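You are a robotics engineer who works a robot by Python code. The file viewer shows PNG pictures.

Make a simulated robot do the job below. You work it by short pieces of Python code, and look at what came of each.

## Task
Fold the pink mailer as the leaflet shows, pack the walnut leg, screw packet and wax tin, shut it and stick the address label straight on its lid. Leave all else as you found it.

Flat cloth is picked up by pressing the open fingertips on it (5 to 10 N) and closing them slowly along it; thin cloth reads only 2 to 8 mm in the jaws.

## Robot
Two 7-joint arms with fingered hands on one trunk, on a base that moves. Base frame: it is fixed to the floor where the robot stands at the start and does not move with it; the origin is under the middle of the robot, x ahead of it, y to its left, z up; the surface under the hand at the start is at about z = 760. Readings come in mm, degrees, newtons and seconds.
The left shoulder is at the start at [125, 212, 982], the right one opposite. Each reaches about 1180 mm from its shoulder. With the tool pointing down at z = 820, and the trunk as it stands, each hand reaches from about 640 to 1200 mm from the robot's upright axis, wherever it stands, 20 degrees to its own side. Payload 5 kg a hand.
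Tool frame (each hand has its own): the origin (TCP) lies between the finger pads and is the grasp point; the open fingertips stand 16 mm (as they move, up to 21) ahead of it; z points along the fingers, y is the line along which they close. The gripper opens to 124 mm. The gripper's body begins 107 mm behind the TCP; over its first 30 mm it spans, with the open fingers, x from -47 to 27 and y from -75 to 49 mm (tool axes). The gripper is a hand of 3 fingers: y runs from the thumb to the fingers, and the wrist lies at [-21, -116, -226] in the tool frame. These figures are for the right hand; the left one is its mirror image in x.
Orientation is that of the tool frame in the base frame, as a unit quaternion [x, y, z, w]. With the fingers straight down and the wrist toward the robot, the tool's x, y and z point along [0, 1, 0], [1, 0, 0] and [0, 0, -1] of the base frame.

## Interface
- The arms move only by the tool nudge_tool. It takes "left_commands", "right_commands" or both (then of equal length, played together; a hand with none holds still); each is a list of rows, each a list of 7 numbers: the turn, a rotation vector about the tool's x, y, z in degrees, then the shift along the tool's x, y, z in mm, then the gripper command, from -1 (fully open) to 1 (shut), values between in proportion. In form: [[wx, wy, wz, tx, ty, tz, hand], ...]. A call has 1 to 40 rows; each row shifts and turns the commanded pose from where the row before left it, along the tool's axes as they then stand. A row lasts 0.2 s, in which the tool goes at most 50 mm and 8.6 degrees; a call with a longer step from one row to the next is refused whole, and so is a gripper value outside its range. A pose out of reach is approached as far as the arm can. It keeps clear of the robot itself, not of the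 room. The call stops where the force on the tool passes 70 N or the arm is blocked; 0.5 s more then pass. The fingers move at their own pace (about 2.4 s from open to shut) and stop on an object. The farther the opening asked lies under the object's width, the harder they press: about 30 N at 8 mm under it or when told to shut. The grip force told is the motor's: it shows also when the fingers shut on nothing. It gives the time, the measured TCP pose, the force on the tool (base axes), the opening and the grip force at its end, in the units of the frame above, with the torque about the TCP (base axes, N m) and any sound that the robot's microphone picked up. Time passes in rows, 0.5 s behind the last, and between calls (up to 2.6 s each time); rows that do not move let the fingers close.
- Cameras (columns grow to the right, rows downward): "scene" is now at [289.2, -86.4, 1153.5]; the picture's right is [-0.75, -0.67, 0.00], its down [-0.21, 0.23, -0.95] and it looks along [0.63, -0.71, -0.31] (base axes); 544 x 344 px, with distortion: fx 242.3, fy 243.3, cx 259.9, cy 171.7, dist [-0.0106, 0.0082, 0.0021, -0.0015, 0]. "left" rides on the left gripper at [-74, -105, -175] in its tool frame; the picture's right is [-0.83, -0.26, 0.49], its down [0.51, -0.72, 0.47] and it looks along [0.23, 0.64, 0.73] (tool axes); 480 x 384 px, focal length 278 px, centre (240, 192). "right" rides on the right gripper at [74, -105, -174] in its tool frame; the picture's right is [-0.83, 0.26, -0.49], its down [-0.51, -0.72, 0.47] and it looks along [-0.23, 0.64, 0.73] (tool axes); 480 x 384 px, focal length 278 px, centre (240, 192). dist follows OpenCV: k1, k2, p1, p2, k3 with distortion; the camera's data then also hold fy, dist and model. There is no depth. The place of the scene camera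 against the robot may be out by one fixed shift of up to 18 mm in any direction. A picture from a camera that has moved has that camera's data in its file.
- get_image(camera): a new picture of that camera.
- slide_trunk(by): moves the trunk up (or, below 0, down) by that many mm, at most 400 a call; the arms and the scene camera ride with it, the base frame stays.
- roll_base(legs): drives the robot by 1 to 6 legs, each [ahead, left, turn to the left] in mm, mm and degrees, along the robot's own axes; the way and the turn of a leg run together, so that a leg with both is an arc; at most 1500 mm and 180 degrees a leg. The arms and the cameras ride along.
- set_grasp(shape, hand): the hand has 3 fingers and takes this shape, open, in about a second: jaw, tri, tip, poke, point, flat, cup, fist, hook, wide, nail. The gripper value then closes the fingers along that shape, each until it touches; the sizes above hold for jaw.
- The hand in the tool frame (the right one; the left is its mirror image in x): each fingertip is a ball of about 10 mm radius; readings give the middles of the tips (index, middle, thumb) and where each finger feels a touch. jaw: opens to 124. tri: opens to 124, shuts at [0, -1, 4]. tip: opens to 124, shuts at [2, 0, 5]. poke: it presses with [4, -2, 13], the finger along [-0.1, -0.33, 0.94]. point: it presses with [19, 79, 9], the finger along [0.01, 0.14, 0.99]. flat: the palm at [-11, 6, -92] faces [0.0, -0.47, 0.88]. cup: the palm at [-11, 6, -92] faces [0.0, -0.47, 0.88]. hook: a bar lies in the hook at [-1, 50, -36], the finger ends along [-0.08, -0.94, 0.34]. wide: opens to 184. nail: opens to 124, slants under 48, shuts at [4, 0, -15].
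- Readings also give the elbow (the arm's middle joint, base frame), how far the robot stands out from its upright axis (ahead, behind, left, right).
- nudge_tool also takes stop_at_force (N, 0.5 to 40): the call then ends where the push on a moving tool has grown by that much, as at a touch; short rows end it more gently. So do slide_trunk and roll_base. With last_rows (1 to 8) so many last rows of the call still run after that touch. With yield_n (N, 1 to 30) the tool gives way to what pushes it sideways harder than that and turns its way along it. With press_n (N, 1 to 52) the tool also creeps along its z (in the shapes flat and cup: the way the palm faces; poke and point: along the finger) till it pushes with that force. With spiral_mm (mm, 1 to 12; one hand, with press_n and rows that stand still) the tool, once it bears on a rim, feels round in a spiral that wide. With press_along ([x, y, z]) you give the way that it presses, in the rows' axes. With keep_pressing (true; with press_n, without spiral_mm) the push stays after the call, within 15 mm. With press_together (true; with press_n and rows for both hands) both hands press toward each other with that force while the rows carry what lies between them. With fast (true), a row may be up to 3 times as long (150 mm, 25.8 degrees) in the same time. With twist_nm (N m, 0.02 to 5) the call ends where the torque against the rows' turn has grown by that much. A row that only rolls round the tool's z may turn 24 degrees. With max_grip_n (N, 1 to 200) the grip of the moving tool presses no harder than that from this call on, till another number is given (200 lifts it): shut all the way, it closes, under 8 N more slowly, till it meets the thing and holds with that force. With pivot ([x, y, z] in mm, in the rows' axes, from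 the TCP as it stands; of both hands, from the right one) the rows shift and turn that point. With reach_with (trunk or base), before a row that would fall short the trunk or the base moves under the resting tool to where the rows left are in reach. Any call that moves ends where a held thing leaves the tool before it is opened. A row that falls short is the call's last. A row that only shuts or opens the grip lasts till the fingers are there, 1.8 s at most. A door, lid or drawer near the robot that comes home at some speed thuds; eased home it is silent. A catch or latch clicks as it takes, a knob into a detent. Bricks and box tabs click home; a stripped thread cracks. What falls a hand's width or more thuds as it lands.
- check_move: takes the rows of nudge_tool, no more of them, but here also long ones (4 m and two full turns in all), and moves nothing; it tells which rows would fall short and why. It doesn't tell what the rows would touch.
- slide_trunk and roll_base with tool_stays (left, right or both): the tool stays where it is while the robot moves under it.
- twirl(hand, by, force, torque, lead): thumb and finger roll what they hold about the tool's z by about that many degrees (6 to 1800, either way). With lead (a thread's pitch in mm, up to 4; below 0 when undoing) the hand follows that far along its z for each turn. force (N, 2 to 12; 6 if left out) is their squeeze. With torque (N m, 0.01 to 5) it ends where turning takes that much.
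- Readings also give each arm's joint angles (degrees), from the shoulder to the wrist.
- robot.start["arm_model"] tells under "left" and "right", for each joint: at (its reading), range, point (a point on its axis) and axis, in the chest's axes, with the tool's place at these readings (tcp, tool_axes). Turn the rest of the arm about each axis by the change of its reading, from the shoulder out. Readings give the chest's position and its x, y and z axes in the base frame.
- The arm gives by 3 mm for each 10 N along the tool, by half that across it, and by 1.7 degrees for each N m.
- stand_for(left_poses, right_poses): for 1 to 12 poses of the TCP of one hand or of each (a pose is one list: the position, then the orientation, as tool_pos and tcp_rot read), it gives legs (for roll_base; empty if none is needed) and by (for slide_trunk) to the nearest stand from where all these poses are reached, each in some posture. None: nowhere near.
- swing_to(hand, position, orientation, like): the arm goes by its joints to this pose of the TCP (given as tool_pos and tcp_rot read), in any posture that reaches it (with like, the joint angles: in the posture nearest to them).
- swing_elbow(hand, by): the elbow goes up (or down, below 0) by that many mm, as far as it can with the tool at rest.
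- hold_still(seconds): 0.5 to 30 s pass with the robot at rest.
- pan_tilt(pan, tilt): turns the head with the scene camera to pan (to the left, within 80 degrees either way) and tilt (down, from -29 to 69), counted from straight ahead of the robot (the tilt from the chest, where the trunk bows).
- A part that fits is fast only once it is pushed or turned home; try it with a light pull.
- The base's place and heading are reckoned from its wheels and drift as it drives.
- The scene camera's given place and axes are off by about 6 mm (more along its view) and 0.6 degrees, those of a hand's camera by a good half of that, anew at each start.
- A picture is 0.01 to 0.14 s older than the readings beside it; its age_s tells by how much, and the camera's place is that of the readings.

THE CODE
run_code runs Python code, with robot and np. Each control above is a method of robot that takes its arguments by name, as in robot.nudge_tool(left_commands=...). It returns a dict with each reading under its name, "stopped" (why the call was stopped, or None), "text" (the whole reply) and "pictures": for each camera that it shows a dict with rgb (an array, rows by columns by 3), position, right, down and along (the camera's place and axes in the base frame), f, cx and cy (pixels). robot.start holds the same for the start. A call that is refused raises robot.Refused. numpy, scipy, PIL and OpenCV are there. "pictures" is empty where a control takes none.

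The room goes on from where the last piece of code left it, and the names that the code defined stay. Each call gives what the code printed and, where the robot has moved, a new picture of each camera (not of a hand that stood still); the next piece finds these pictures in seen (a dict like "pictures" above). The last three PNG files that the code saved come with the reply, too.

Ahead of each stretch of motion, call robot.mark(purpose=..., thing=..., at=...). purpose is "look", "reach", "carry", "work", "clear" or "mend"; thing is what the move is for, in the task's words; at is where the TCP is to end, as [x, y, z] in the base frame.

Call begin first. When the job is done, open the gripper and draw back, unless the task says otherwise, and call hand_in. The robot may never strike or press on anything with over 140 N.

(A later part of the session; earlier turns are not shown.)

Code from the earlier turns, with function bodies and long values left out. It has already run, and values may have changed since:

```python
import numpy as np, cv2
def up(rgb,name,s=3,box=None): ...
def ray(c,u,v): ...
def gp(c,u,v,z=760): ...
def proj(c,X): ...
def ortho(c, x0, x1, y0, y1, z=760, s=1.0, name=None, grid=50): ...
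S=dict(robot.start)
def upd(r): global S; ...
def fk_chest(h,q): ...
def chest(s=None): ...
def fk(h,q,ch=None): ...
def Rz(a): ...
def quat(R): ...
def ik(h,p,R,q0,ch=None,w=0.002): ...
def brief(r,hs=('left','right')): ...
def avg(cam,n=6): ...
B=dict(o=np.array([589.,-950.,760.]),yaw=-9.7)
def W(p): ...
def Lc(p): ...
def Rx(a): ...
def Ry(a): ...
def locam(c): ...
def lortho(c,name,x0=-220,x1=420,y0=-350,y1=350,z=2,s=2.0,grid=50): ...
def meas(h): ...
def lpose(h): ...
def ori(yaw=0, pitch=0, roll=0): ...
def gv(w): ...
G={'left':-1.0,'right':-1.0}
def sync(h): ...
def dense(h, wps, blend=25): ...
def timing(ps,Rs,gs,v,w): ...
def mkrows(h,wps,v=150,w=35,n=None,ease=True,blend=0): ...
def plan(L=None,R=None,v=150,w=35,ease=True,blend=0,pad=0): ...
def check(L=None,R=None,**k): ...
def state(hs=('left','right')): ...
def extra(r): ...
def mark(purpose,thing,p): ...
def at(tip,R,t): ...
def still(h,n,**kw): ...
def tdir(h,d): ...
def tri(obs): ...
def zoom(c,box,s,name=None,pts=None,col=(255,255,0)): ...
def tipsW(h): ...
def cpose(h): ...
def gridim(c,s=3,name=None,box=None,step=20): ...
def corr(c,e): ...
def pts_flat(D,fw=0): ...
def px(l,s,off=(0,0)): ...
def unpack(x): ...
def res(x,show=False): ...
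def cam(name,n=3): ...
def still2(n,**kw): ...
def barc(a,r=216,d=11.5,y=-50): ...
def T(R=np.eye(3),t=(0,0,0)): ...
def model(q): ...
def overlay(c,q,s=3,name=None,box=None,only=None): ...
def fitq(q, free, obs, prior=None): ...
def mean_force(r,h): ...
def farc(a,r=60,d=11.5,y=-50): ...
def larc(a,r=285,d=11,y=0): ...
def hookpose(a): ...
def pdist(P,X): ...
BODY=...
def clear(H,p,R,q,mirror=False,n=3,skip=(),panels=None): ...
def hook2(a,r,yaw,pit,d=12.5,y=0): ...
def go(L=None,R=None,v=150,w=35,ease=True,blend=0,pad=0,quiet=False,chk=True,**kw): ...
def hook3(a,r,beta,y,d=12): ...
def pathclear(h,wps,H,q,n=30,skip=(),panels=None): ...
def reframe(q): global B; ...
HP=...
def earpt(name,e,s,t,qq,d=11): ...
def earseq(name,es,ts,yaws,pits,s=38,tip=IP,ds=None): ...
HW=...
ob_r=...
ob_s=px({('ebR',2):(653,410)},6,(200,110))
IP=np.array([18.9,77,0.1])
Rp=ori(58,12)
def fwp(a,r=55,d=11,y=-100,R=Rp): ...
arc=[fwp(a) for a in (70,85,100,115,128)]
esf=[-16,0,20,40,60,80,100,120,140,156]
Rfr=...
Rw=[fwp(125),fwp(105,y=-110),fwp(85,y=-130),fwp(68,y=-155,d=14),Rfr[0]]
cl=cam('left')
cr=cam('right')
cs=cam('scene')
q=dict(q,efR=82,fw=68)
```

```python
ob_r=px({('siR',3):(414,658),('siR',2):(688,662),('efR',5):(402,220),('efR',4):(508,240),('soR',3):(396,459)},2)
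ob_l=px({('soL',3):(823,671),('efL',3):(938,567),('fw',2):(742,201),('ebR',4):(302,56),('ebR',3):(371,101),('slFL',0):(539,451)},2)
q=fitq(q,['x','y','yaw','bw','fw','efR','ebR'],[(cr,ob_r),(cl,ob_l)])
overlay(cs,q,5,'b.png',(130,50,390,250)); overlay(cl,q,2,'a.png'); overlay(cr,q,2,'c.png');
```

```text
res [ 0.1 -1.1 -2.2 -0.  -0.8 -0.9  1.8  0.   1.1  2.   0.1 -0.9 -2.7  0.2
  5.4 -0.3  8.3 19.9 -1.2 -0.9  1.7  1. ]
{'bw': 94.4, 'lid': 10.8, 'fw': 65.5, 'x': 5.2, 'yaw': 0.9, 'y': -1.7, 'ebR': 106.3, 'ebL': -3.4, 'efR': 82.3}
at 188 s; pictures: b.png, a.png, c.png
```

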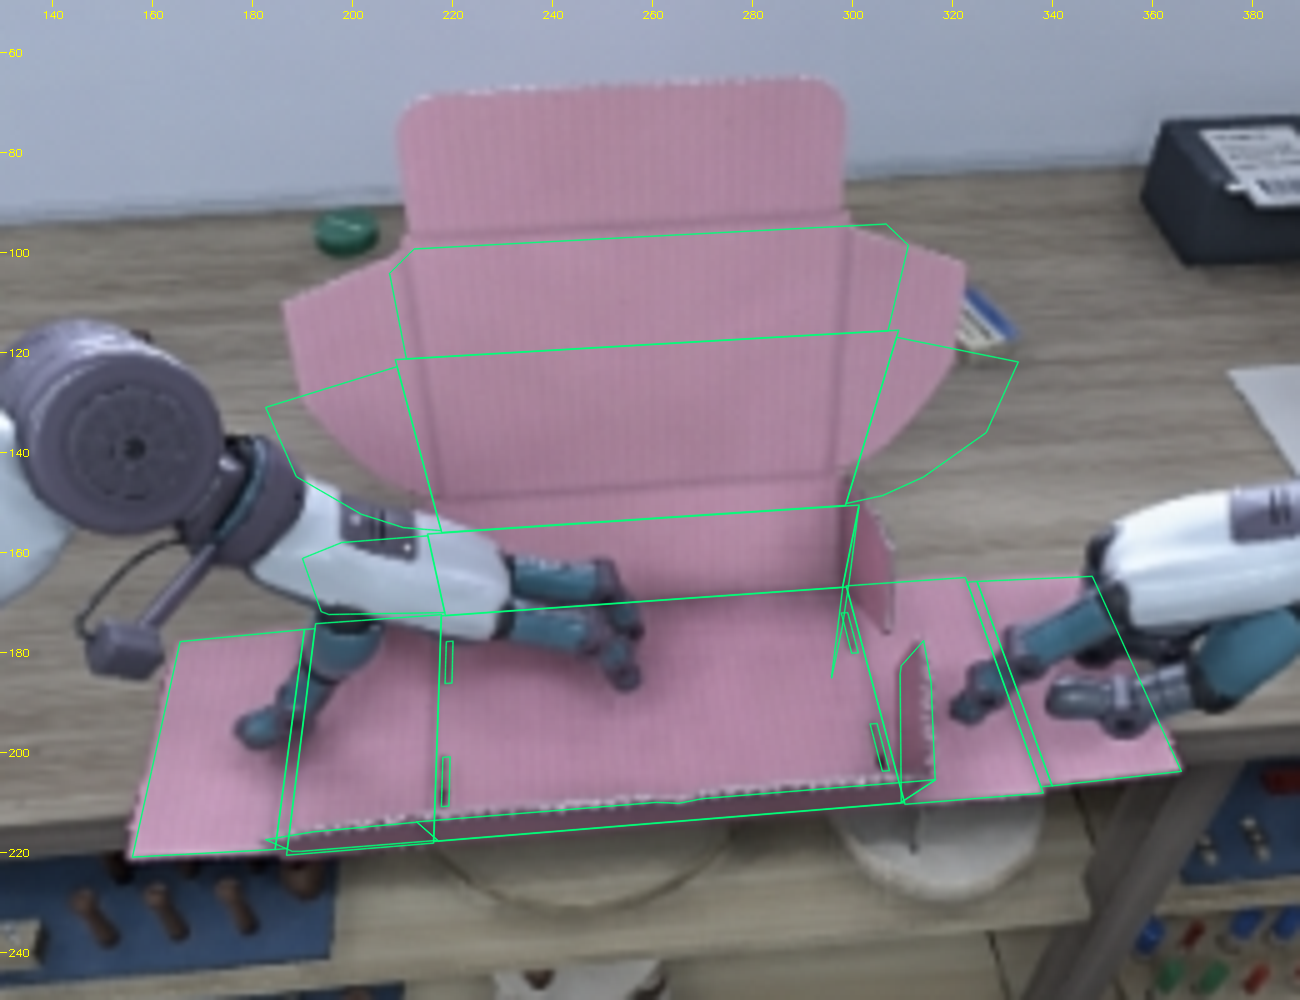

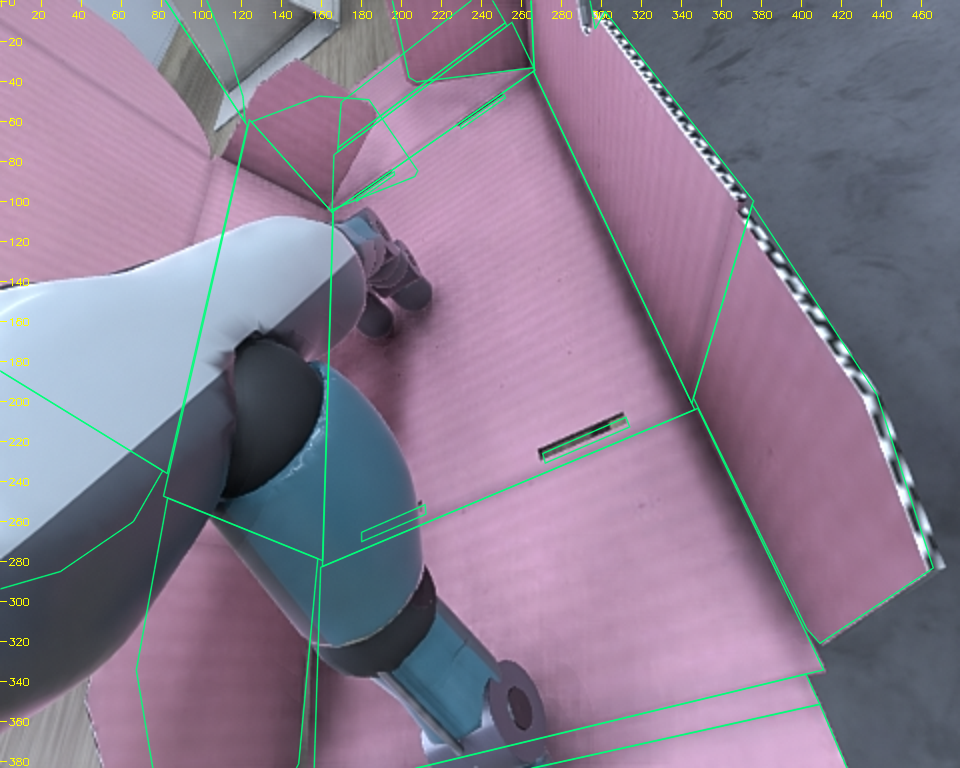

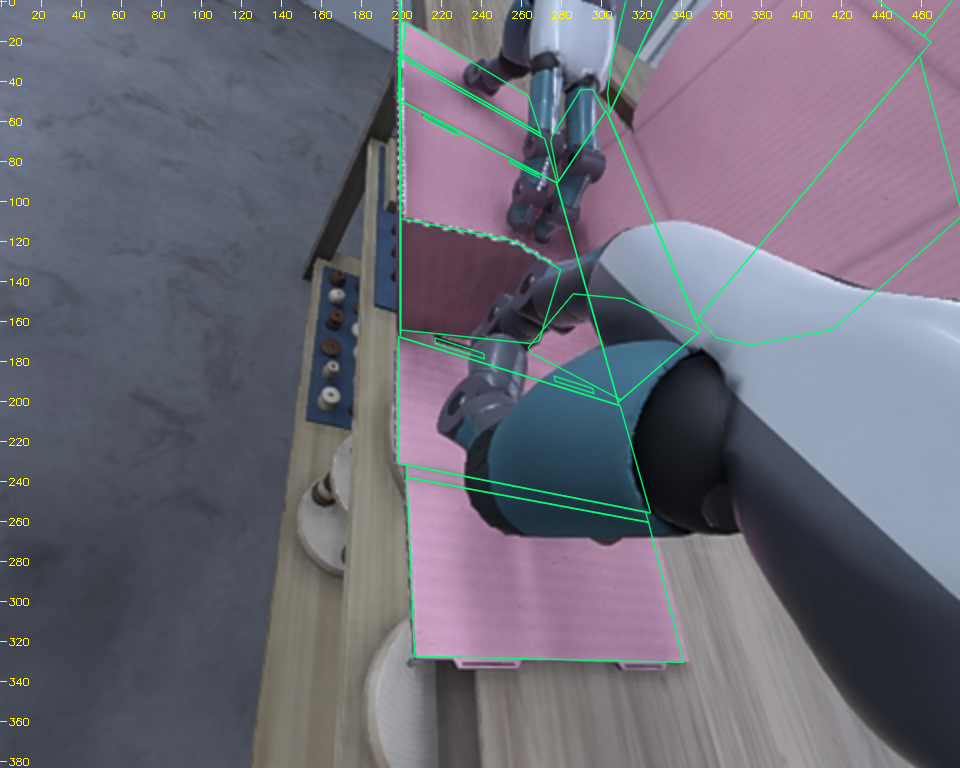

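```python
q=reframe(dict(q,bw=68,ebR=81,fw=67,x=4.5)); print(B)
lc=locam(cr)
for uv in ((239,345),(240,380)): d_=ray(lc,*uv); print('bench edge',lc['position']-d_*lc['position'][2]/d_[2])
def HJ(w):
    y=w/2+10.3
    return dict(palm=BODY['palm'],palm2=BODY['palm2'],wb=BODY['wb'],wr=BODY['wr'],cam=BODY['cam'],stalk=BODY['stalk'],imcp=BODY['imcp'],mmcp=BODY['mmcp'],
      it=((9,y,4.5),10),i1=((9,y+4,-18),11),i2=((9,y+14,-45),13),mt=((-16,y,5),10),m1=((-16,y+4,-18),11),m2=((-16,y+14,-45),13),
      tt=((0,-y,4),11),tk=((0,-y-4,-25),14),tm=((0,-y*0.5-28,-52),14),tp1=((-5,-y*0.25-38,-78),20),tp2=BODY['tp2'])
def FJ(w,s=-1): return np.array([3.5*s,w/2+10.3,4.7])   # between index and middle tips; s=-1 right hand, +1 left
def sideq(s,psi,phi):
    n='L' if s>0 else 'R'; return {'so'+n:psi,'st'+n:phi/2,'si'+n:phi/2}
def sidepose(s,psi,phi,X,d,yaw,pit,w=52,off=11):
    n='L' if s>0 else 'R'; F=model(dict(q,**sideq(s,psi,phi)))[1]['si'+n]
    R=ori(-s*yaw,pit); return (at((F@np.array([X,s*d,-off,1]))[:3],R,FJ(w,s)),R)
SEQ=[(0,0,-62,50,15,72),(12,0,-62,50,18,72),(25,2,-61,50,24,72),(38,4,-58,50,34,72),(50,6,-48,51,48,70),(62,8,-30,52,64,66),(74,10,-10,54,80,60),(88,12,0,56,90,54),
     (91,28,0,56,90,48),(91,45,0,56,90,41),(91,65,0,55,90,30),(90,90,0,52,90,16),(90,110,0,55,90,3),(90,128,0,58,90,-8)]
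for s_ in SEQ:
    p,R=sidepose(-1,*s_); H=HJ(52); qq=dict(q,**sideq(-1,*s_[:2]))
    low=min(((p+R@np.array(c_))[2]-r_,k) for k,(c_,r_) in H.items() if (p+R@np.array(c_))[0]+r_>-44)
    print(s_[:2],p.round(),'thumb',(p+R@np.array(H['tt'][0])).round(),clear(H,p,R,qq,n=4),'low',round(low[0]),low[1])
```

```text
{'o': array([ 442.28988934, -930.44731455,  760.3       ]), 'yaw': -4.8}
bench edge [ -45.02197289 -293.04237416    0.        ]
bench edge [ -46.40260192 -315.38956269    0.        ]
Traceback (most recent call last):
  File "code72", line 20, in <module>
    low=min(((p+R@np.array(c_))[2]-r_,k) for k,(c_,r_) in H.items() if (p+R@np.array(c_))[0]+r_>-44)
ValueError: min() iterable argument is empty
at 188 s; pictures: none, as the robot has not moved
```

```python
def benchclear(H,p,R,mirror=False,xe=-46):
    out=[]
    for k,(c_,r_) in H.items():
        X=p+R@(np.array(c_,float)*([-1,1,1] if mirror else 1)); dx=max(xe-X[0],0); dz=max(X[2],0)
        out.append((round(float(np.hypot(dx,dz)-r_)),k))
    return min(out)
for s_ in SEQ:
    p,R=sidepose(-1,*s_); H=HJ(52); qq=dict(q,**sideq(-1,*s_[:2]))
    print(s_[:2],p.round(),'thumb',(p+R@np.array(H['tt'][0])).round(),clear(H,p,R,qq,n=4),benchclear(H,p,R))
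```

```text
(0, 0) [ -78. -258.  -43.] thumb [ -85. -260.  -79.] [(-7, 'm1', 'siR'), (-1, 'i1', 'siR'), (0, 'it', 'siR'), (0, 'mt', 'siR')] (2, 'mt')
(12, 0) [ -78. -259.  -15.] thumb [ -85. -261.  -51.] [(-6, 'm1', 'siR'), (-2, 'it', 'siR'), (-1, 'i1', 'siR'), (3, 'mt', 'siR')] (11, 'mt')
(25, 2) [ -77. -253.   16.] thumb [ -84. -256.  -20.] [(-5, 'it', 'siR'), (-1, 'm1', 'siR'), (-1, 'i1', 'siR'), (5, 'mt', 'siR')] (27, 'tt')
(38, 4) [ -73. -241.   44.] thumb [ -79. -245.    8.] [(-7, 'it', 'siR'), (-3, 'i1', 'siR'), (6, 'm1', 'siR'), (7, 'mt', 'siR')] (23, 'tt')
(50, 6) [ -62. -226.   68.] thumb [ -68. -232.   32.] [(-7, 'it', 'siR'), (-2, 'i1', 'siR'), (7, 'mt', 'siR'), (9, 'i2', 'siR')] (28, 'tt')
(62, 8) [ -42. -207.   88.] thumb [ -46. -217.   53.] [(-5, 'it', 'siR'), (5, 'mt', 'siR'), (6, 'i1', 'siR'), (16, 'm1', 'siR')] (42, 'tt')
(74, 10) [ -17. -186.  104.] thumb [ -20. -200.   70.] [(-2, 'it', 'siR'), (2, 'mt', 'siR'), (13, 'i1', 'siR'), (17, 'm1', 'siR')] (56, 'wr')
(88, 12) [  -4. -154.  114.] thumb [  -4. -172.   82.] [(0, 'mt', 'siR'), (0, 'it', 'siR'), (18, 'i1', 'siR'), (18, 'm1', 'siR')] (71, 'tt')
(91, 28) [  -4. -133.  114.] thumb [  -4. -154.   84.] [(0, 'mt', 'siR'), (0, 'it', 'siR'), (19, 'tt', 'stR'), (20, 'i1', 'siR')] (73, 'tt')
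(91, 45) [  -4. -119.  109.] thumb [  -4. -144.   82.] [(0, 'mt', 'siR'), (0, 'it', 'siR'), (9, 'tt', 'stR'), (22, 'i1', 'siR')] (71, 'tt')
(91, 65) [  -4. -109.  101.] thumb [  -4. -138.   79.] [(0, 'mt', 'siR'), (0, 'it', 'siR'), (2, 'tt', 'soR'), (22, 'i1', 'siR')] (68, 'tt')
(90, 90) [  -4. -105.   87.] thumb [  -4. -139.   73.] [(0, 'mt', 'siR'), (0, 'it', 'siR'), (2, 'tt', 'soR'), (19, 'tk', 'stR')] (62, 'tt')
(90, 110) [  -4. -101.   75.] thumb [  -4. -137.   69.] [(0, 'mt', 'siR'), (0, 'tt', 'soR'), (0, 'it', 'siR'), (12, 'tk', 'stR')] (58, 'tt')
(90, 128) [  -4. -103.   62.] thumb [  -4. -139.   64.] [(0, 'mt', 'siR'), (0, 'it', 'siR'), (2, 'tt', 'soR'), (6, 'tk', 'stR')] (42, 'mt')
at 188 s; pictures: none, as the robot has not moved
```

```python
SEQ[0]=(0,0,-63,46,5,72); SEQ[1]=(12,0,-63,47,10,72); SEQ[2]=(25,2,-62,49,20,72)
pr,Rr=lpose('right')
mark('reach','pink mailer right side',sidepose(-1,*SEQ[0])[0])
go(R=[(pr+[-30,-50,25],ori(60,12))],v=130,quiet=True)
r=upd(robot.set_grasp(shape='jaw',hand='right')); G['right']=-1.0
R0=ori(5,72); f=FJ(52)
Rw=[([-135,-280,55],ori(35,38),gv(80)),(at([-108,-254,0],R0,f),R0,gv(52)),(at([-98,-254,-24],R0,f),R0),(at([-64,-254,-23],R0,f),R0)]
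pathclear('right',Rw,HJ(70),q,n=12)
go(R=Rw,v=110,w=38,blend=0.12,pad=2)
print(S['right_fingertips'])
cr=cam('right'); overlay(cr,q,2,'c.png');
```

```text
>> left_still pressing with: 16
  >> left_touch: [-, [9.3, 106.9, -8.5], [-0.2, -103.6, -11.8]]
  >> right joints allow a turn about the tool's z of: [170.0, -160.0]
0.0:60mt/siR L230 z43 | 0.3:62mt/siR L242 z35 | 0.5:64mt/siR L250 z27 | 0.8:67mt/siR L253 z20 | 1.0:70mt/siR L256 z13 | 1.2:57mt/siR L253 z-8 | 1.4:45mt/siR L251 z-29 | 1.6:34mt/siR L251 z-50 | 1.8:24mt/siR L252 z-86 | 2.0:20mt/siR L255 z-134 | 3.1:12mt/siR L246 z-157 | 4.0:-4m1/siR L227 z-157
right err [-1.5 -2.6  0.9] ang 1.2
t 197.6 stopped None
right: p=[-81.4, -254.5, -55.2] z=[0.95, 0.07, -0.32] y=[0.31, 0.04, 0.95] F=[-0.0, 0.4, 0.2] w=52.1 gf=0.0
   tips=[[-66.2, -244.3, -22.5], [-65.2, -268.6, -23.0], [-89.6, -255.2, -90.4]] J=[9, 0, 14, 108, 140, -31, -133] el=[-746.0, -157.0, -32.0]
  >> left_mean force: [1.95, -1.14, 15.96]
  >> left_still pressing with: 16
  >> left_touch: [-, [10.4, 106.1, -7.5], [-1.3, -104.1, -10.8]]
  >> right_mean force: [-0.26, -0.08, -0.75]
  >> right_touch: [-, [-16.8, 64.1, -8.4], -]
  >> right joints allow a turn about the tool's z of: [0.0, -300.0]
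[[8.4, 36.2, 4.7], [-15.9, 35.0, 4.2], [0.5, -36.0, 3.3]]
at 198 s; pictures: scene, right, c.png
```

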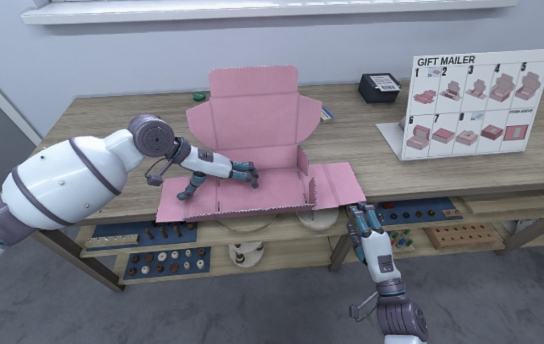

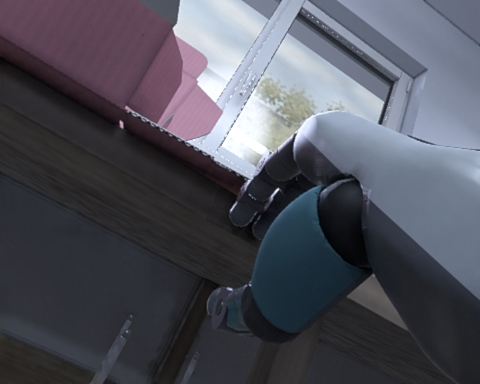

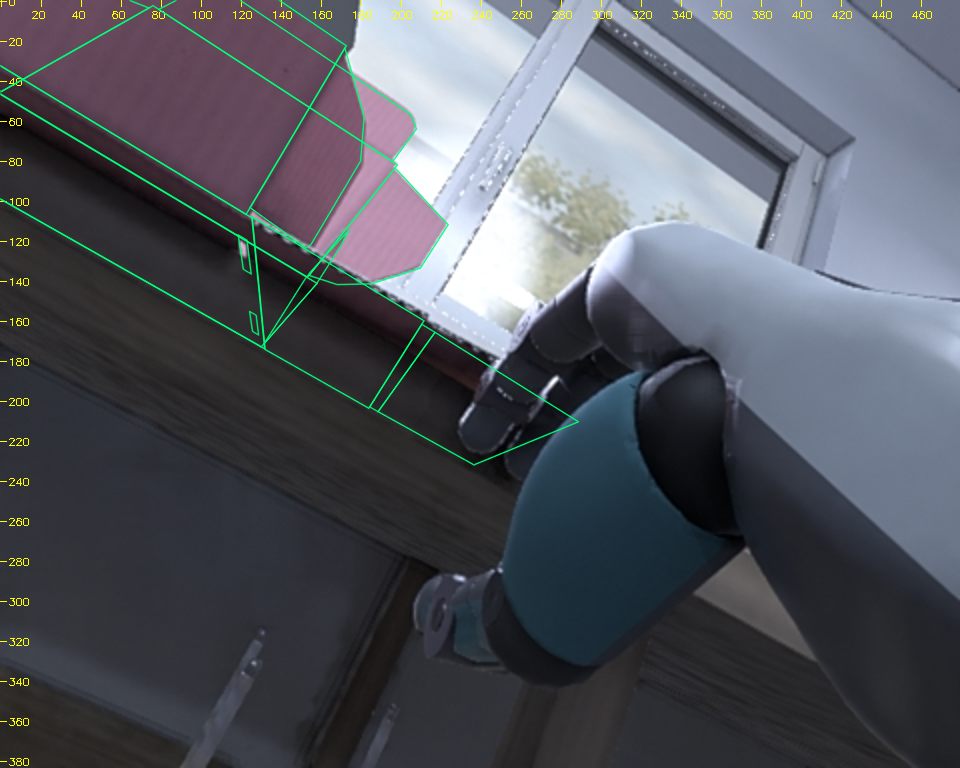

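```python
def HJ(w):
    y=w/2+10.0
    return dict(palm=BODY['palm'],palm2=BODY['palm2'],wb=BODY['wb'],wr=BODY['wr'],cam=BODY['cam'],stalk=BODY['stalk'],imcp=BODY['imcp'],mmcp=BODY['mmcp'],
      it=((9,y,4.5),10),i1=((9,y*0.7+28,-11),11),i2=((9,y*0.5+47,-40),13),mt=((-16,y,5),10),m1=((-16,y*0.7+28,-11),11),m2=((-16,y*0.5+47,-40),13),
      tt=((0,-y,4),11),tk=((0,-y*0.7-27,-21),14),tm=((0,-y*0.4-40,-50),14),tp1=((-5,-y*0.2-45,-78),20),tp2=BODY['tp2'])
SEQ=[(0,0,-61,46,5,72),(12,0,-59,47,10,72),(25,2,-56,49,20,72),(38,4,-52,50,34,72),(50,6,-44,51,48,72),(62,8,-28,52,64,70),(74,10,-10,54,80,64),(88,12,0,56,90,56),
     (91,28,0,56,90,48),(91,45,0,56,90,41),(91,65,0,55,90,30),(90,90,0,52,90,16),(90,110,0,55,90,3),(90,128,0,58,90,-8)]
OFF=[22,22,21,19,17,15,13,12,12,12,12.5,13,12,11]
SP=[sidepose(-1,*s_,off=o) for s_,o in zip(SEQ,OFF)]
for s_,(p,R) in zip(SEQ,SP):
    H=HJ(52); qq=dict(q,**sideq(-1,*s_[:2]))
    print(s_[:2],p.round(),clear(H,p,R,qq,n=4),benchclear(H,p,R))
check(R=SP[:8],v=90,w=30); check(R=SP,v=120,w=40);
```

```text
(0, 0) [ -77. -252.  -54.] [(-11, 'i1', 'siR'), (-11, 'm1', 'siR'), (11, 'it', 'siR'), (12, 'mt', 'siR')] (4, 'mt')
(12, 0) [ -75. -256.  -27.] [(-11, 'i1', 'siR'), (-7, 'm1', 'siR'), (8, 'm2', 'siR'), (9, 'it', 'siR')] (2, 'mt')
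(25, 2) [ -72. -255.    6.] [(-10, 'i1', 'siR'), (-3, 'm1', 'siR'), (5, 'm2', 'siR'), (5, 'it', 'siR')] (22, 'tt')
(38, 4) [ -67. -246.   38.] [(-12, 'i1', 'siR'), (2, 'it', 'siR'), (2, 'm1', 'siR'), (4, 'i2', 'siR')] (16, 'tt')
(50, 6) [ -57. -230.   64.] [(-7, 'i1', 'siR'), (0, 'it', 'siR'), (7, 'm1', 'siR'), (9, 'i2', 'siR')] (22, 'tt')
(62, 8) [ -39. -209.   85.] [(-2, 'i1', 'siR'), (-1, 'it', 'siR'), (9, 'm1', 'siR'), (9, 'mt', 'siR')] (30, 'tk')
(74, 10) [ -17. -185.  102.] [(0, 'it', 'siR'), (4, 'i1', 'siR'), (4, 'mt', 'siR'), (8, 'm1', 'siR')] (37, 'wr')
(88, 12) [  -4. -154.  113.] [(1, 'mt', 'siR'), (2, 'it', 'siR'), (8, 'i1', 'siR'), (8, 'm1', 'siR')] (67, 'tk')
(91, 28) [  -4. -134.  114.] [(1, 'mt', 'siR'), (1, 'it', 'siR'), (12, 'i1', 'siR'), (12, 'm1', 'siR')] (74, 'tt')
(91, 45) [  -4. -120.  110.] [(1, 'mt', 'siR'), (1, 'it', 'siR'), (10, 'tt', 'stR'), (15, 'i1', 'siR')] (72, 'tt')
(91, 65) [  -4. -109.  102.] [(1, 'mt', 'siR'), (2, 'it', 'siR'), (3, 'tt', 'stR'), (18, 'i1', 'siR')] (69, 'tt')
(90, 90) [  -4. -105.   89.] [(1, 'tt', 'soR'), (2, 'mt', 'siR'), (2, 'it', 'siR'), (21, 'i1', 'siR')] (64, 'tt')
(90, 110) [  -4. -101.   76.] [(-1, 'tt', 'soR'), (1, 'mt', 'siR'), (1, 'it', 'siR'), (19, 'tk', 'soR')] (59, 'tt')
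(90, 128) [  -4. -103.   62.] [(0, 'mt', 'siR'), (0, 'it', 'siR'), (2, 'tt', 'soR'), (14, 'tk', 'soR')] (42, 'mt')
17 rows: every row is in reach
right fingertips at the last pose, as now bent (base frame): [[421.0, -1060.0, 898.0], [444.0, -1064.0, 898.0], [424.0, -1104.0, 840.0]]
21 rows: every row is in reach
right fingertips at the last pose, as now bent (base frame): [[426.0, -1000.0, 810.0], [450.0, -1003.0, 811.0], [427.0, -1071.0, 823.0]]
at 198 s; pictures: scene
```

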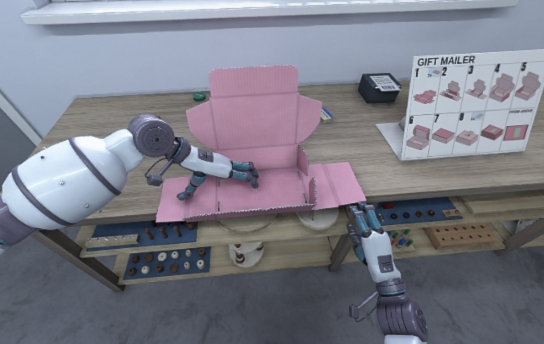

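```python
SEQ[0]=(0,0,-63,46,5,72); SEQ[1]=(12,0,-63,47,10,72); SEQ[2]=(25,2,-57,49,20,72)
SP=[sidepose(-1,*s_,off=o) for s_,o in zip(SEQ,OFF)]
mark('work','pink mailer right side wall',SP[7][0])
r=go(R=SP[1:5],v=70,w=25,blend=0.1,pad=2)
cl=cam('left'); cr=cam('right'); cs=cam('scene'); qq=dict(q,**sideq(-1,54,6))
overlay(cr,qq,2,'c.png'); overlay(cs,qq,6,'b.png',(230,110,420,240));
```

```text
right err [ 0.6 -3.7  0.3] ang 1.2
t 200.5 stopped None
right: p=[-56.5, -233.8, 64.3] z=[0.65, 0.69, -0.32] y=[0.22, 0.24, 0.95] F=[0.7, -1.1, -0.9] w=53.0 gf=0.0
   tips=[[-52.8, -216.9, 95.7], [-35.7, -232.8, 96.9], [-62.2, -240.6, 27.8]] J=[21, 31, 5, 106, 142, -48, -100] el=[-655.0, -408.0, 16.0]
  >> left_mean force: [1.62, 0.44, 16.31]
  >> left_still pressing with: 16
  >> left_touch: [-, [10.3, 107.3, -8.3], [-0.2, -102.9, -11.4]]
  >> right_mean force: [-0.12, -1.1, -0.71]
  >> right_touch: [[16.8, 53.1, -7.1], -, -]
  >> right joints allow a turn about the tool's z of: [100.0, -130.0]
at 201 s; pictures: scene, right, c.png, b.png
```

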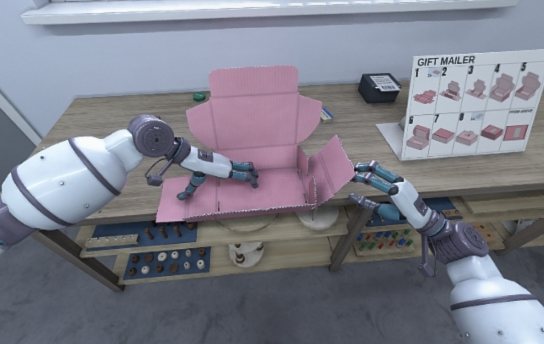

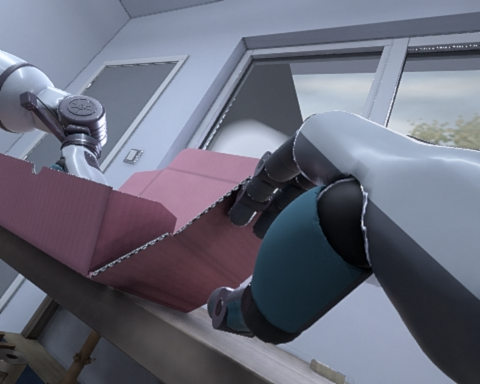

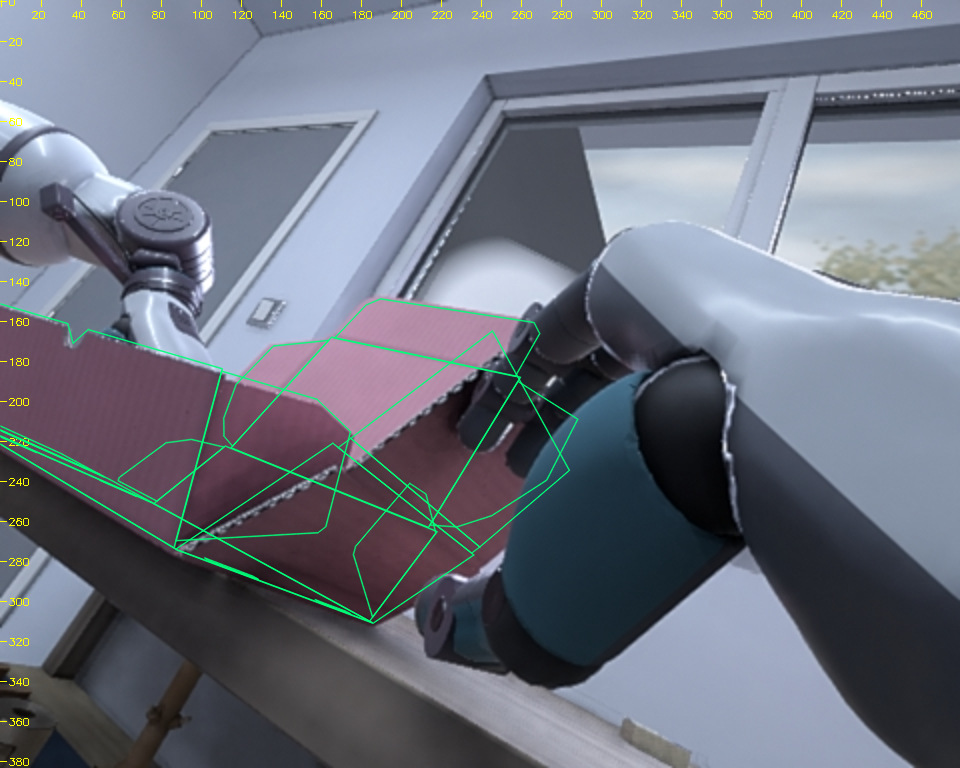

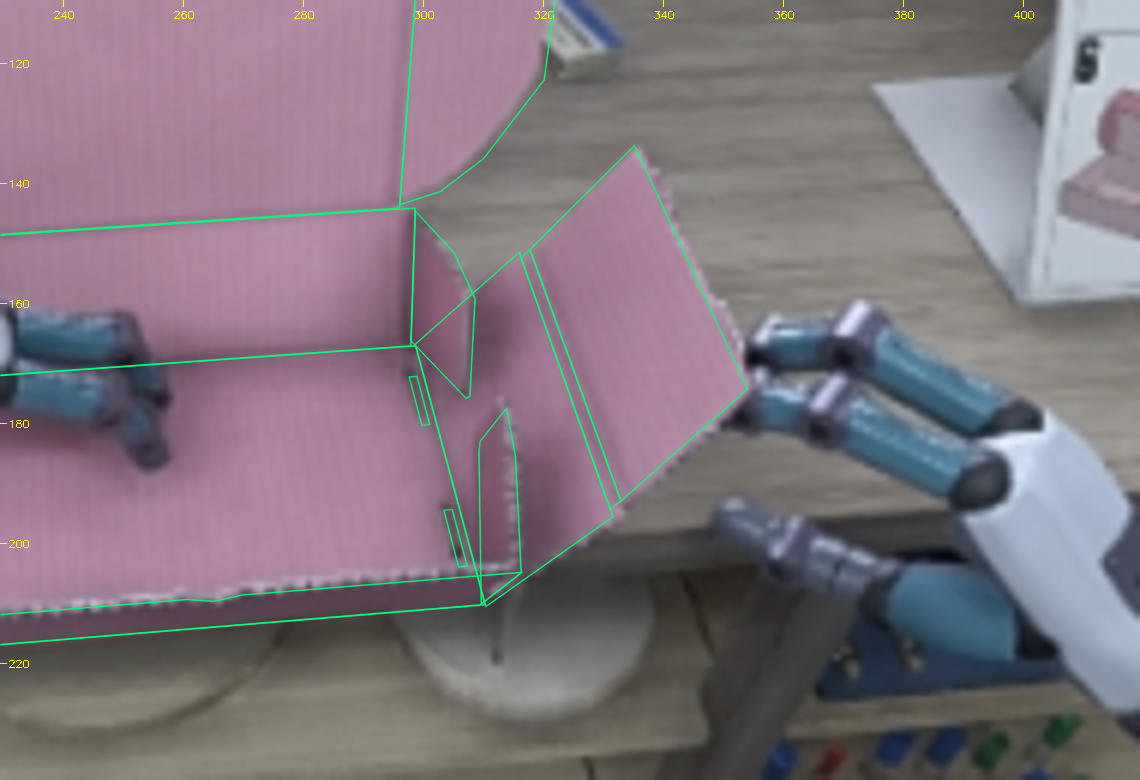

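```python
SEQ[5]=(60,12,-28,52,64,68); SEQ[6]=(72,14,-10,54,80,60); SEQ[7]=(86,18,0,56,90,52)
SP=[sidepose(-1,*s_,off=o) for s_,o in zip(SEQ,OFF)]
r=go(R=SP[5:9],v=60,w=22,blend=0.1,pad=3)
cl=cam('left'); cr=cam('right'); cs=cam('scene'); qq=dict(q,**sideq(-1,91,28))
overlay(cr,qq,2,'c.png'); overlay(cs,qq,6,'b.png',(230,110,420,240)); overlay(cl,qq,4,'a.png',(80,0,380,160));
```

```text
right err [ 1.5 -2.3 -1.5] ang 1.0
t 204.0 stopped None
right: p=[-2.0, -136.0, 112.5] z=[0.0, 0.74, -0.68] y=[0.01, 0.68, 0.73] F=[0.1, -0.6, 0.0] w=52.0 gf=0.1
   tips=[[-10.6, -108.5, 134.9], [13.2, -109.4, 136.1], [-2.2, -158.9, 82.7]] J=[60, 41, -26, 91, 129, -75, -76] el=[-409.0, -476.0, 113.0]
  >> left_mean force: [0.81, 0.62, 16.48]
  >> left_still pressing with: 16
  >> left_touch: [-, [9.9, 106.9, -8.9], [0.0, -102.7, -10.7]]
  >> right_mean force: [-0.26, -1.3, -0.1]
  >> right_touch: [[14.1, 37.0, 15.8], -, -]
  >> right joints allow a turn about the tool's z of: [70.0, -110.0]
at 204 s; pictures: scene, right, c.png, b.png, a.png
```

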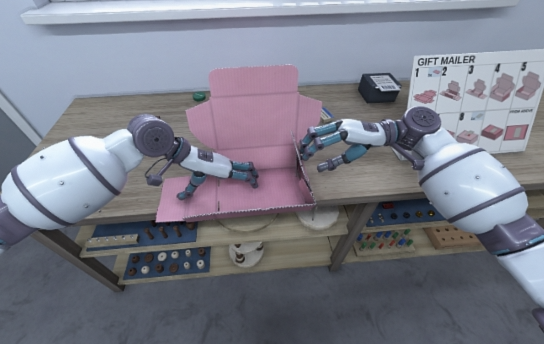

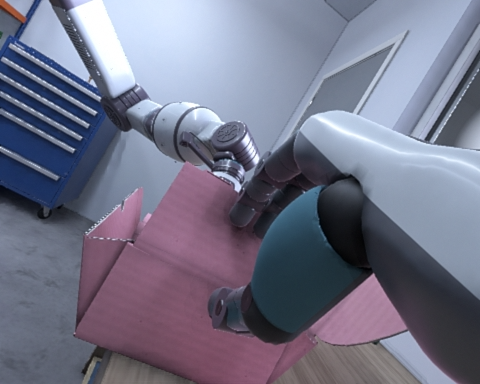

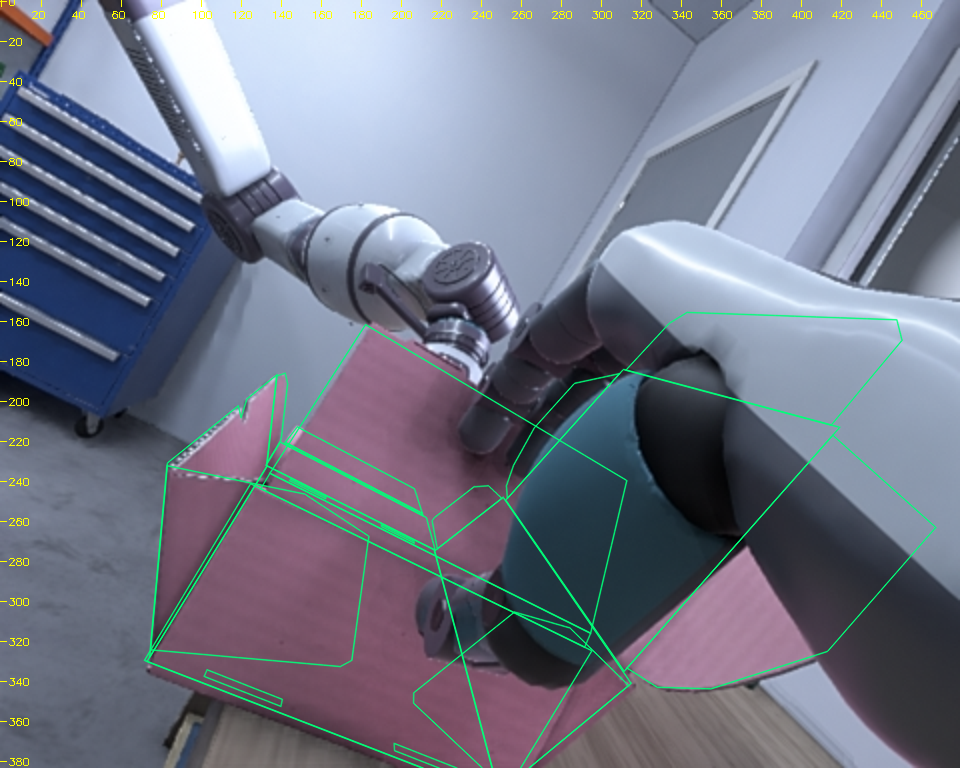

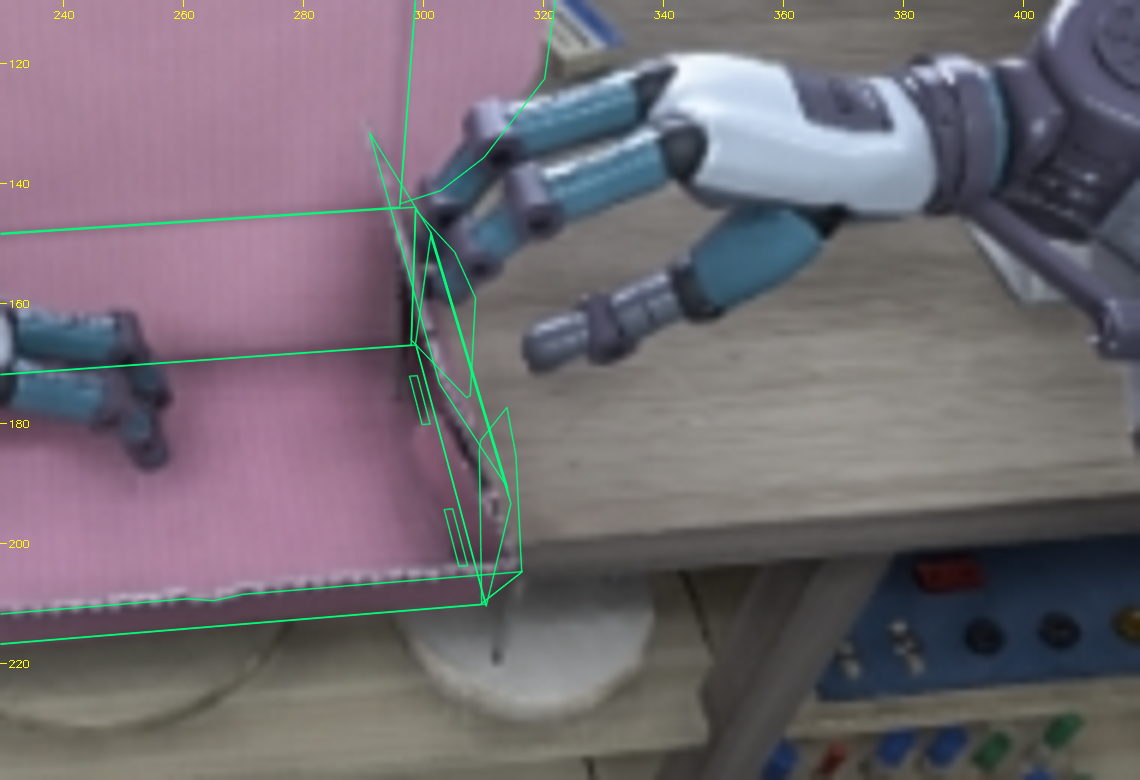

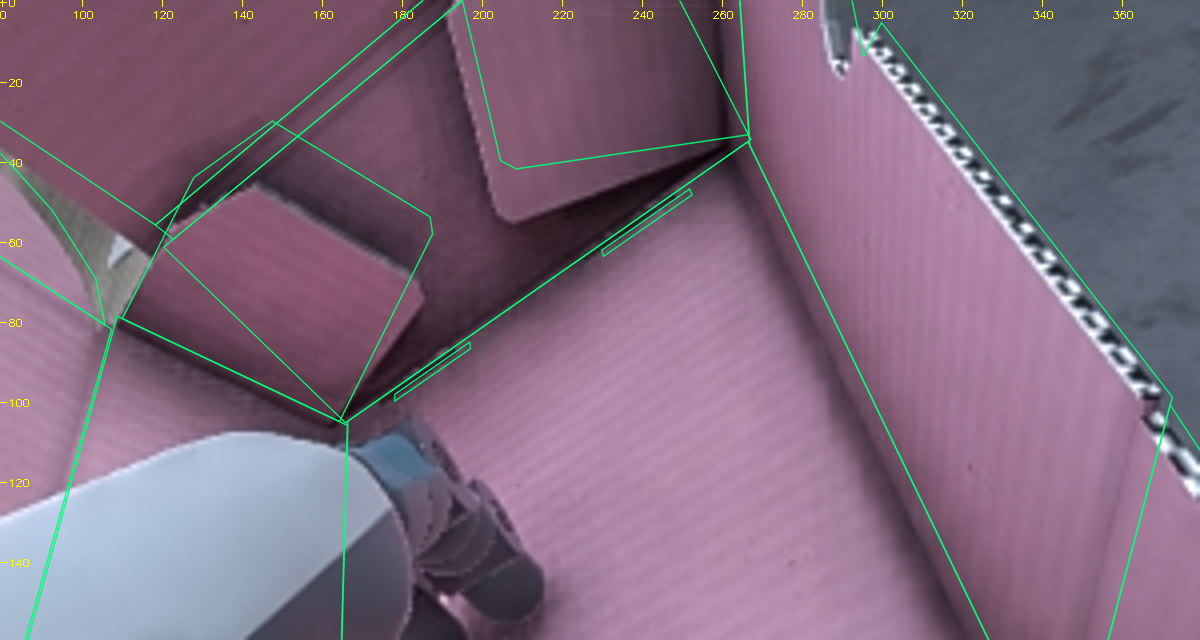

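```python
mark('work','pink mailer right inner wall',SP[11][0])
r=go(R=SP[9:11],v=40,w=18,blend=0.05,pad=3)
cl=cam('left'); cr=cam('right'); cs=cam('scene'); qq=dict(q,**sideq(-1,97,55)); qq.update(efR=108,ebR=108,fw=70)
overlay(cr,qq,2,'c.png'); overlay(cs,qq,6,'b.png',(230,110,420,240)); overlay(cl,qq,4,'a.png',(80,0,380,160));
```

```text
right err [ 0.9 -2.7 -1.5] ang 1.0
t 206.3 stopped None
right: p=[-2.6, -112.1, 100.5] z=[-0.0, 0.49, -0.87] y=[0.01, 0.87, 0.49] F=[0.9, 0.4, 4.4] w=52.7 gf=0.1
   tips=[[-11.3, -79.0, 113.4], [12.5, -79.4, 114.7], [-2.8, -143.0, 79.2]] J=[68, 44, -36, 98, 114, -72, -64] el=[-382.0, -493.0, 150.0]
  >> left_mean force: [1.17, 0.46, 15.69]
  >> left_still pressing with: 16
  >> left_touch: [-, [10.6, 106.9, -7.2], [-0.7, -102.8, -11.1]]
  >> right_mean force: [0.58, -0.51, 3.41]
  >> right_touch: [[13.9, 36.8, 15.8], -, -]
  >> right joints allow a turn about the tool's z of: [200.0, -130.0]
at 206 s; pictures: scene, right, c.png, b.png, a.png
```

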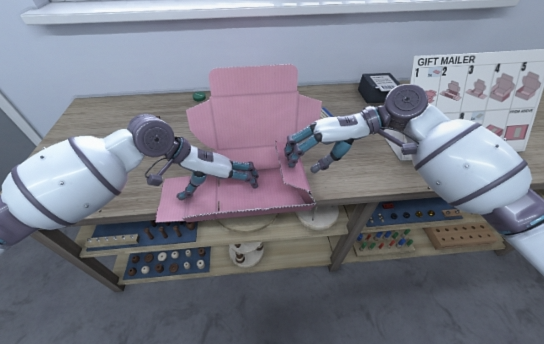

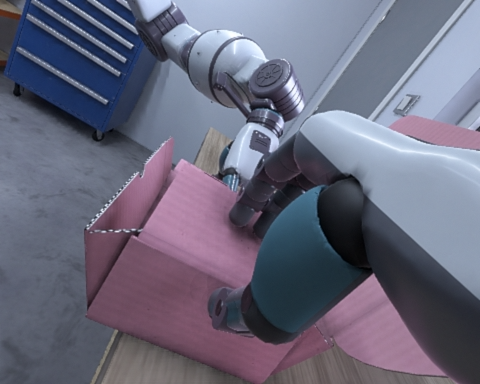

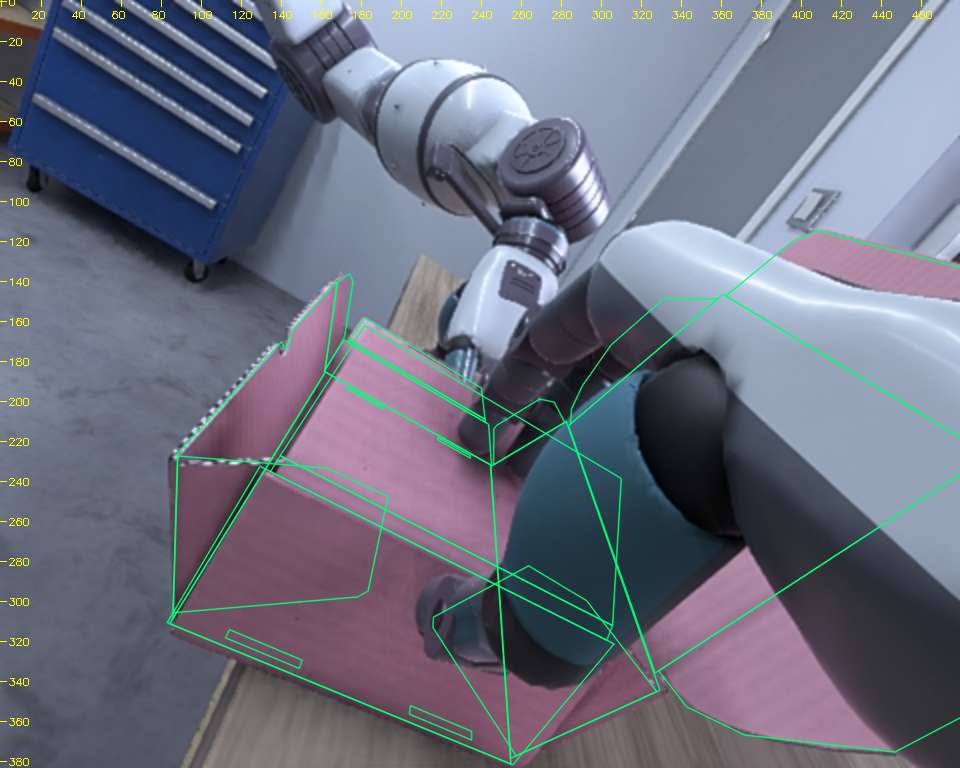

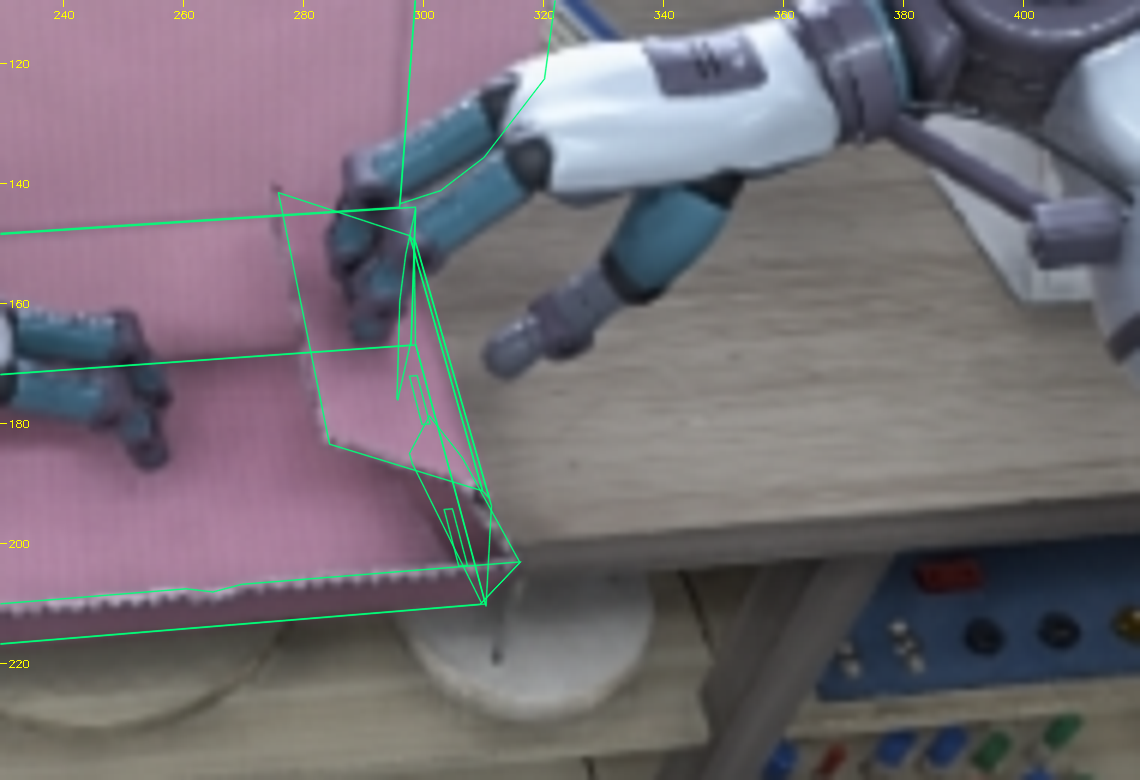

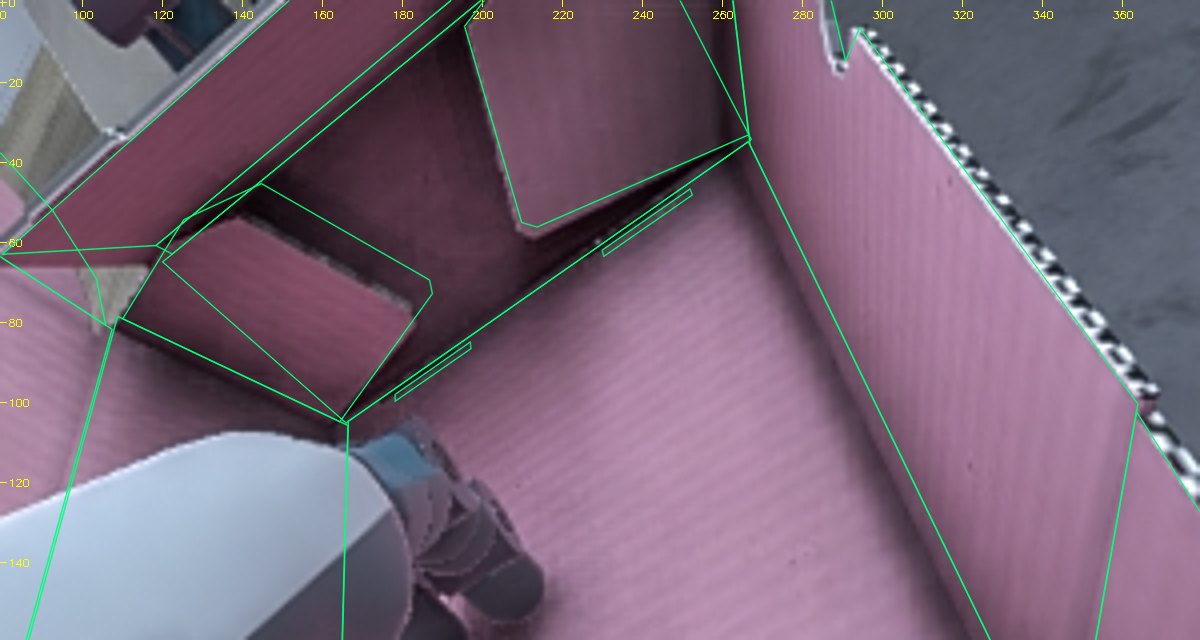

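```python
import inspect
state()
print(SEQ); print(OFF)
for i,s in enumerate(SP): print(i, np.round(s[0],1), s[2] if len(s)>2 else None)
print(q)
```

```text
left: p=[8.0, 118.4, -7.0] z=[0.03, -0.01, -1.0] y=[0.13, -0.99, 0.01] F=[2.3, -0.2, 15.6] w=184.0 gf=0.1
   tips=[[11.6, 17.7, 13.5], [36.2, 19.7, 12.1], [-5.7, 221.1, 11.5]] J=[74, 47, -54, 107, 79, -64, -34] el=[-283.0, 571.0, 178.0]
right: p=[-2.6, -112.1, 100.5] z=[-0.0, 0.49, -0.87] y=[0.01, 0.87, 0.49] F=[0.9, 0.4, 4.4] w=52.7 gf=0.1
   tips=[[-11.3, -79.0, 113.4], [12.5, -79.4, 114.7], [-2.8, -143.0, 79.2]] J=[68, 44, -36, 98, 114, -72, -64] el=[-382.0, -493.0, 150.0]
[(0, 0, -63, 46, 5, 72), (12, 0, -63, 47, 10, 72), (25, 2, -57, 49, 20, 72), (38, 4, -52, 50, 34, 72), (50, 6, -44, 51, 48, 72), (60, 12, -28, 52, 64, 68), (72, 14, -10, 54, 80, 60), (86, 18, 0, 56, 90, 52), (91, 28, 0, 56, 90, 48), (91, 45, 0, 56, 90, 41), (91, 65, 0, 55, 90, 30), (90, 90, 0, 52, 90, 16), (90, 110, 0, 55, 90, 3), (90, 128, 0, 58, 90, -8)]
[22, 22, 21, 19, 17, 15, 13, 12, 12, 12, 12.5, 13, 12, 11]
0 [ -78.9 -251.7  -54.1] None
1 [ -79.1 -255.8  -26.7] None
2 [ -72.9 -255.3    6.3] None
3 [ -67.  -246.    38.1] None
4 [ -57.1 -230.1   64. ] None
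5 [ -39.  -211.    85.5] None
6 [ -17.3 -188.2  103.3] None
7 [  -3.5 -154.4  114.6] None
8 [  -3.5 -133.7  114. ] None
9 [  -3.5 -120.2  110. ] None
10 [  -3.5 -109.3  102. ] None
11 [  -3.5 -105.2   89. ] None
12 [  -3.5 -101.    75.9] None
13 [  -3.5 -102.7   62.4] None
{'bw': 68, 'lid': 10.8, 'fw': 67, 'x': 0, 'yaw': 0, 'y': 0, 'ebR': 81, 'ebL': -3.4, 'efR': 82.3}
at 206 s; pictures: none, as the robot has not moved
```

```python
cs=cam('scene'); cr=cam('right'); cl=cam('left')
qq=dict(q,**sideq(-1,97,55)); qq['ebR']=108; qq['efR']=110
overlay(cs,qq,2,'s.png'); overlay(cr,qq,2,'r.png'); overlay(cl,qq,2,'l.png')
```

```text
at 206 s; pictures: s.png, r.png, l.png
```

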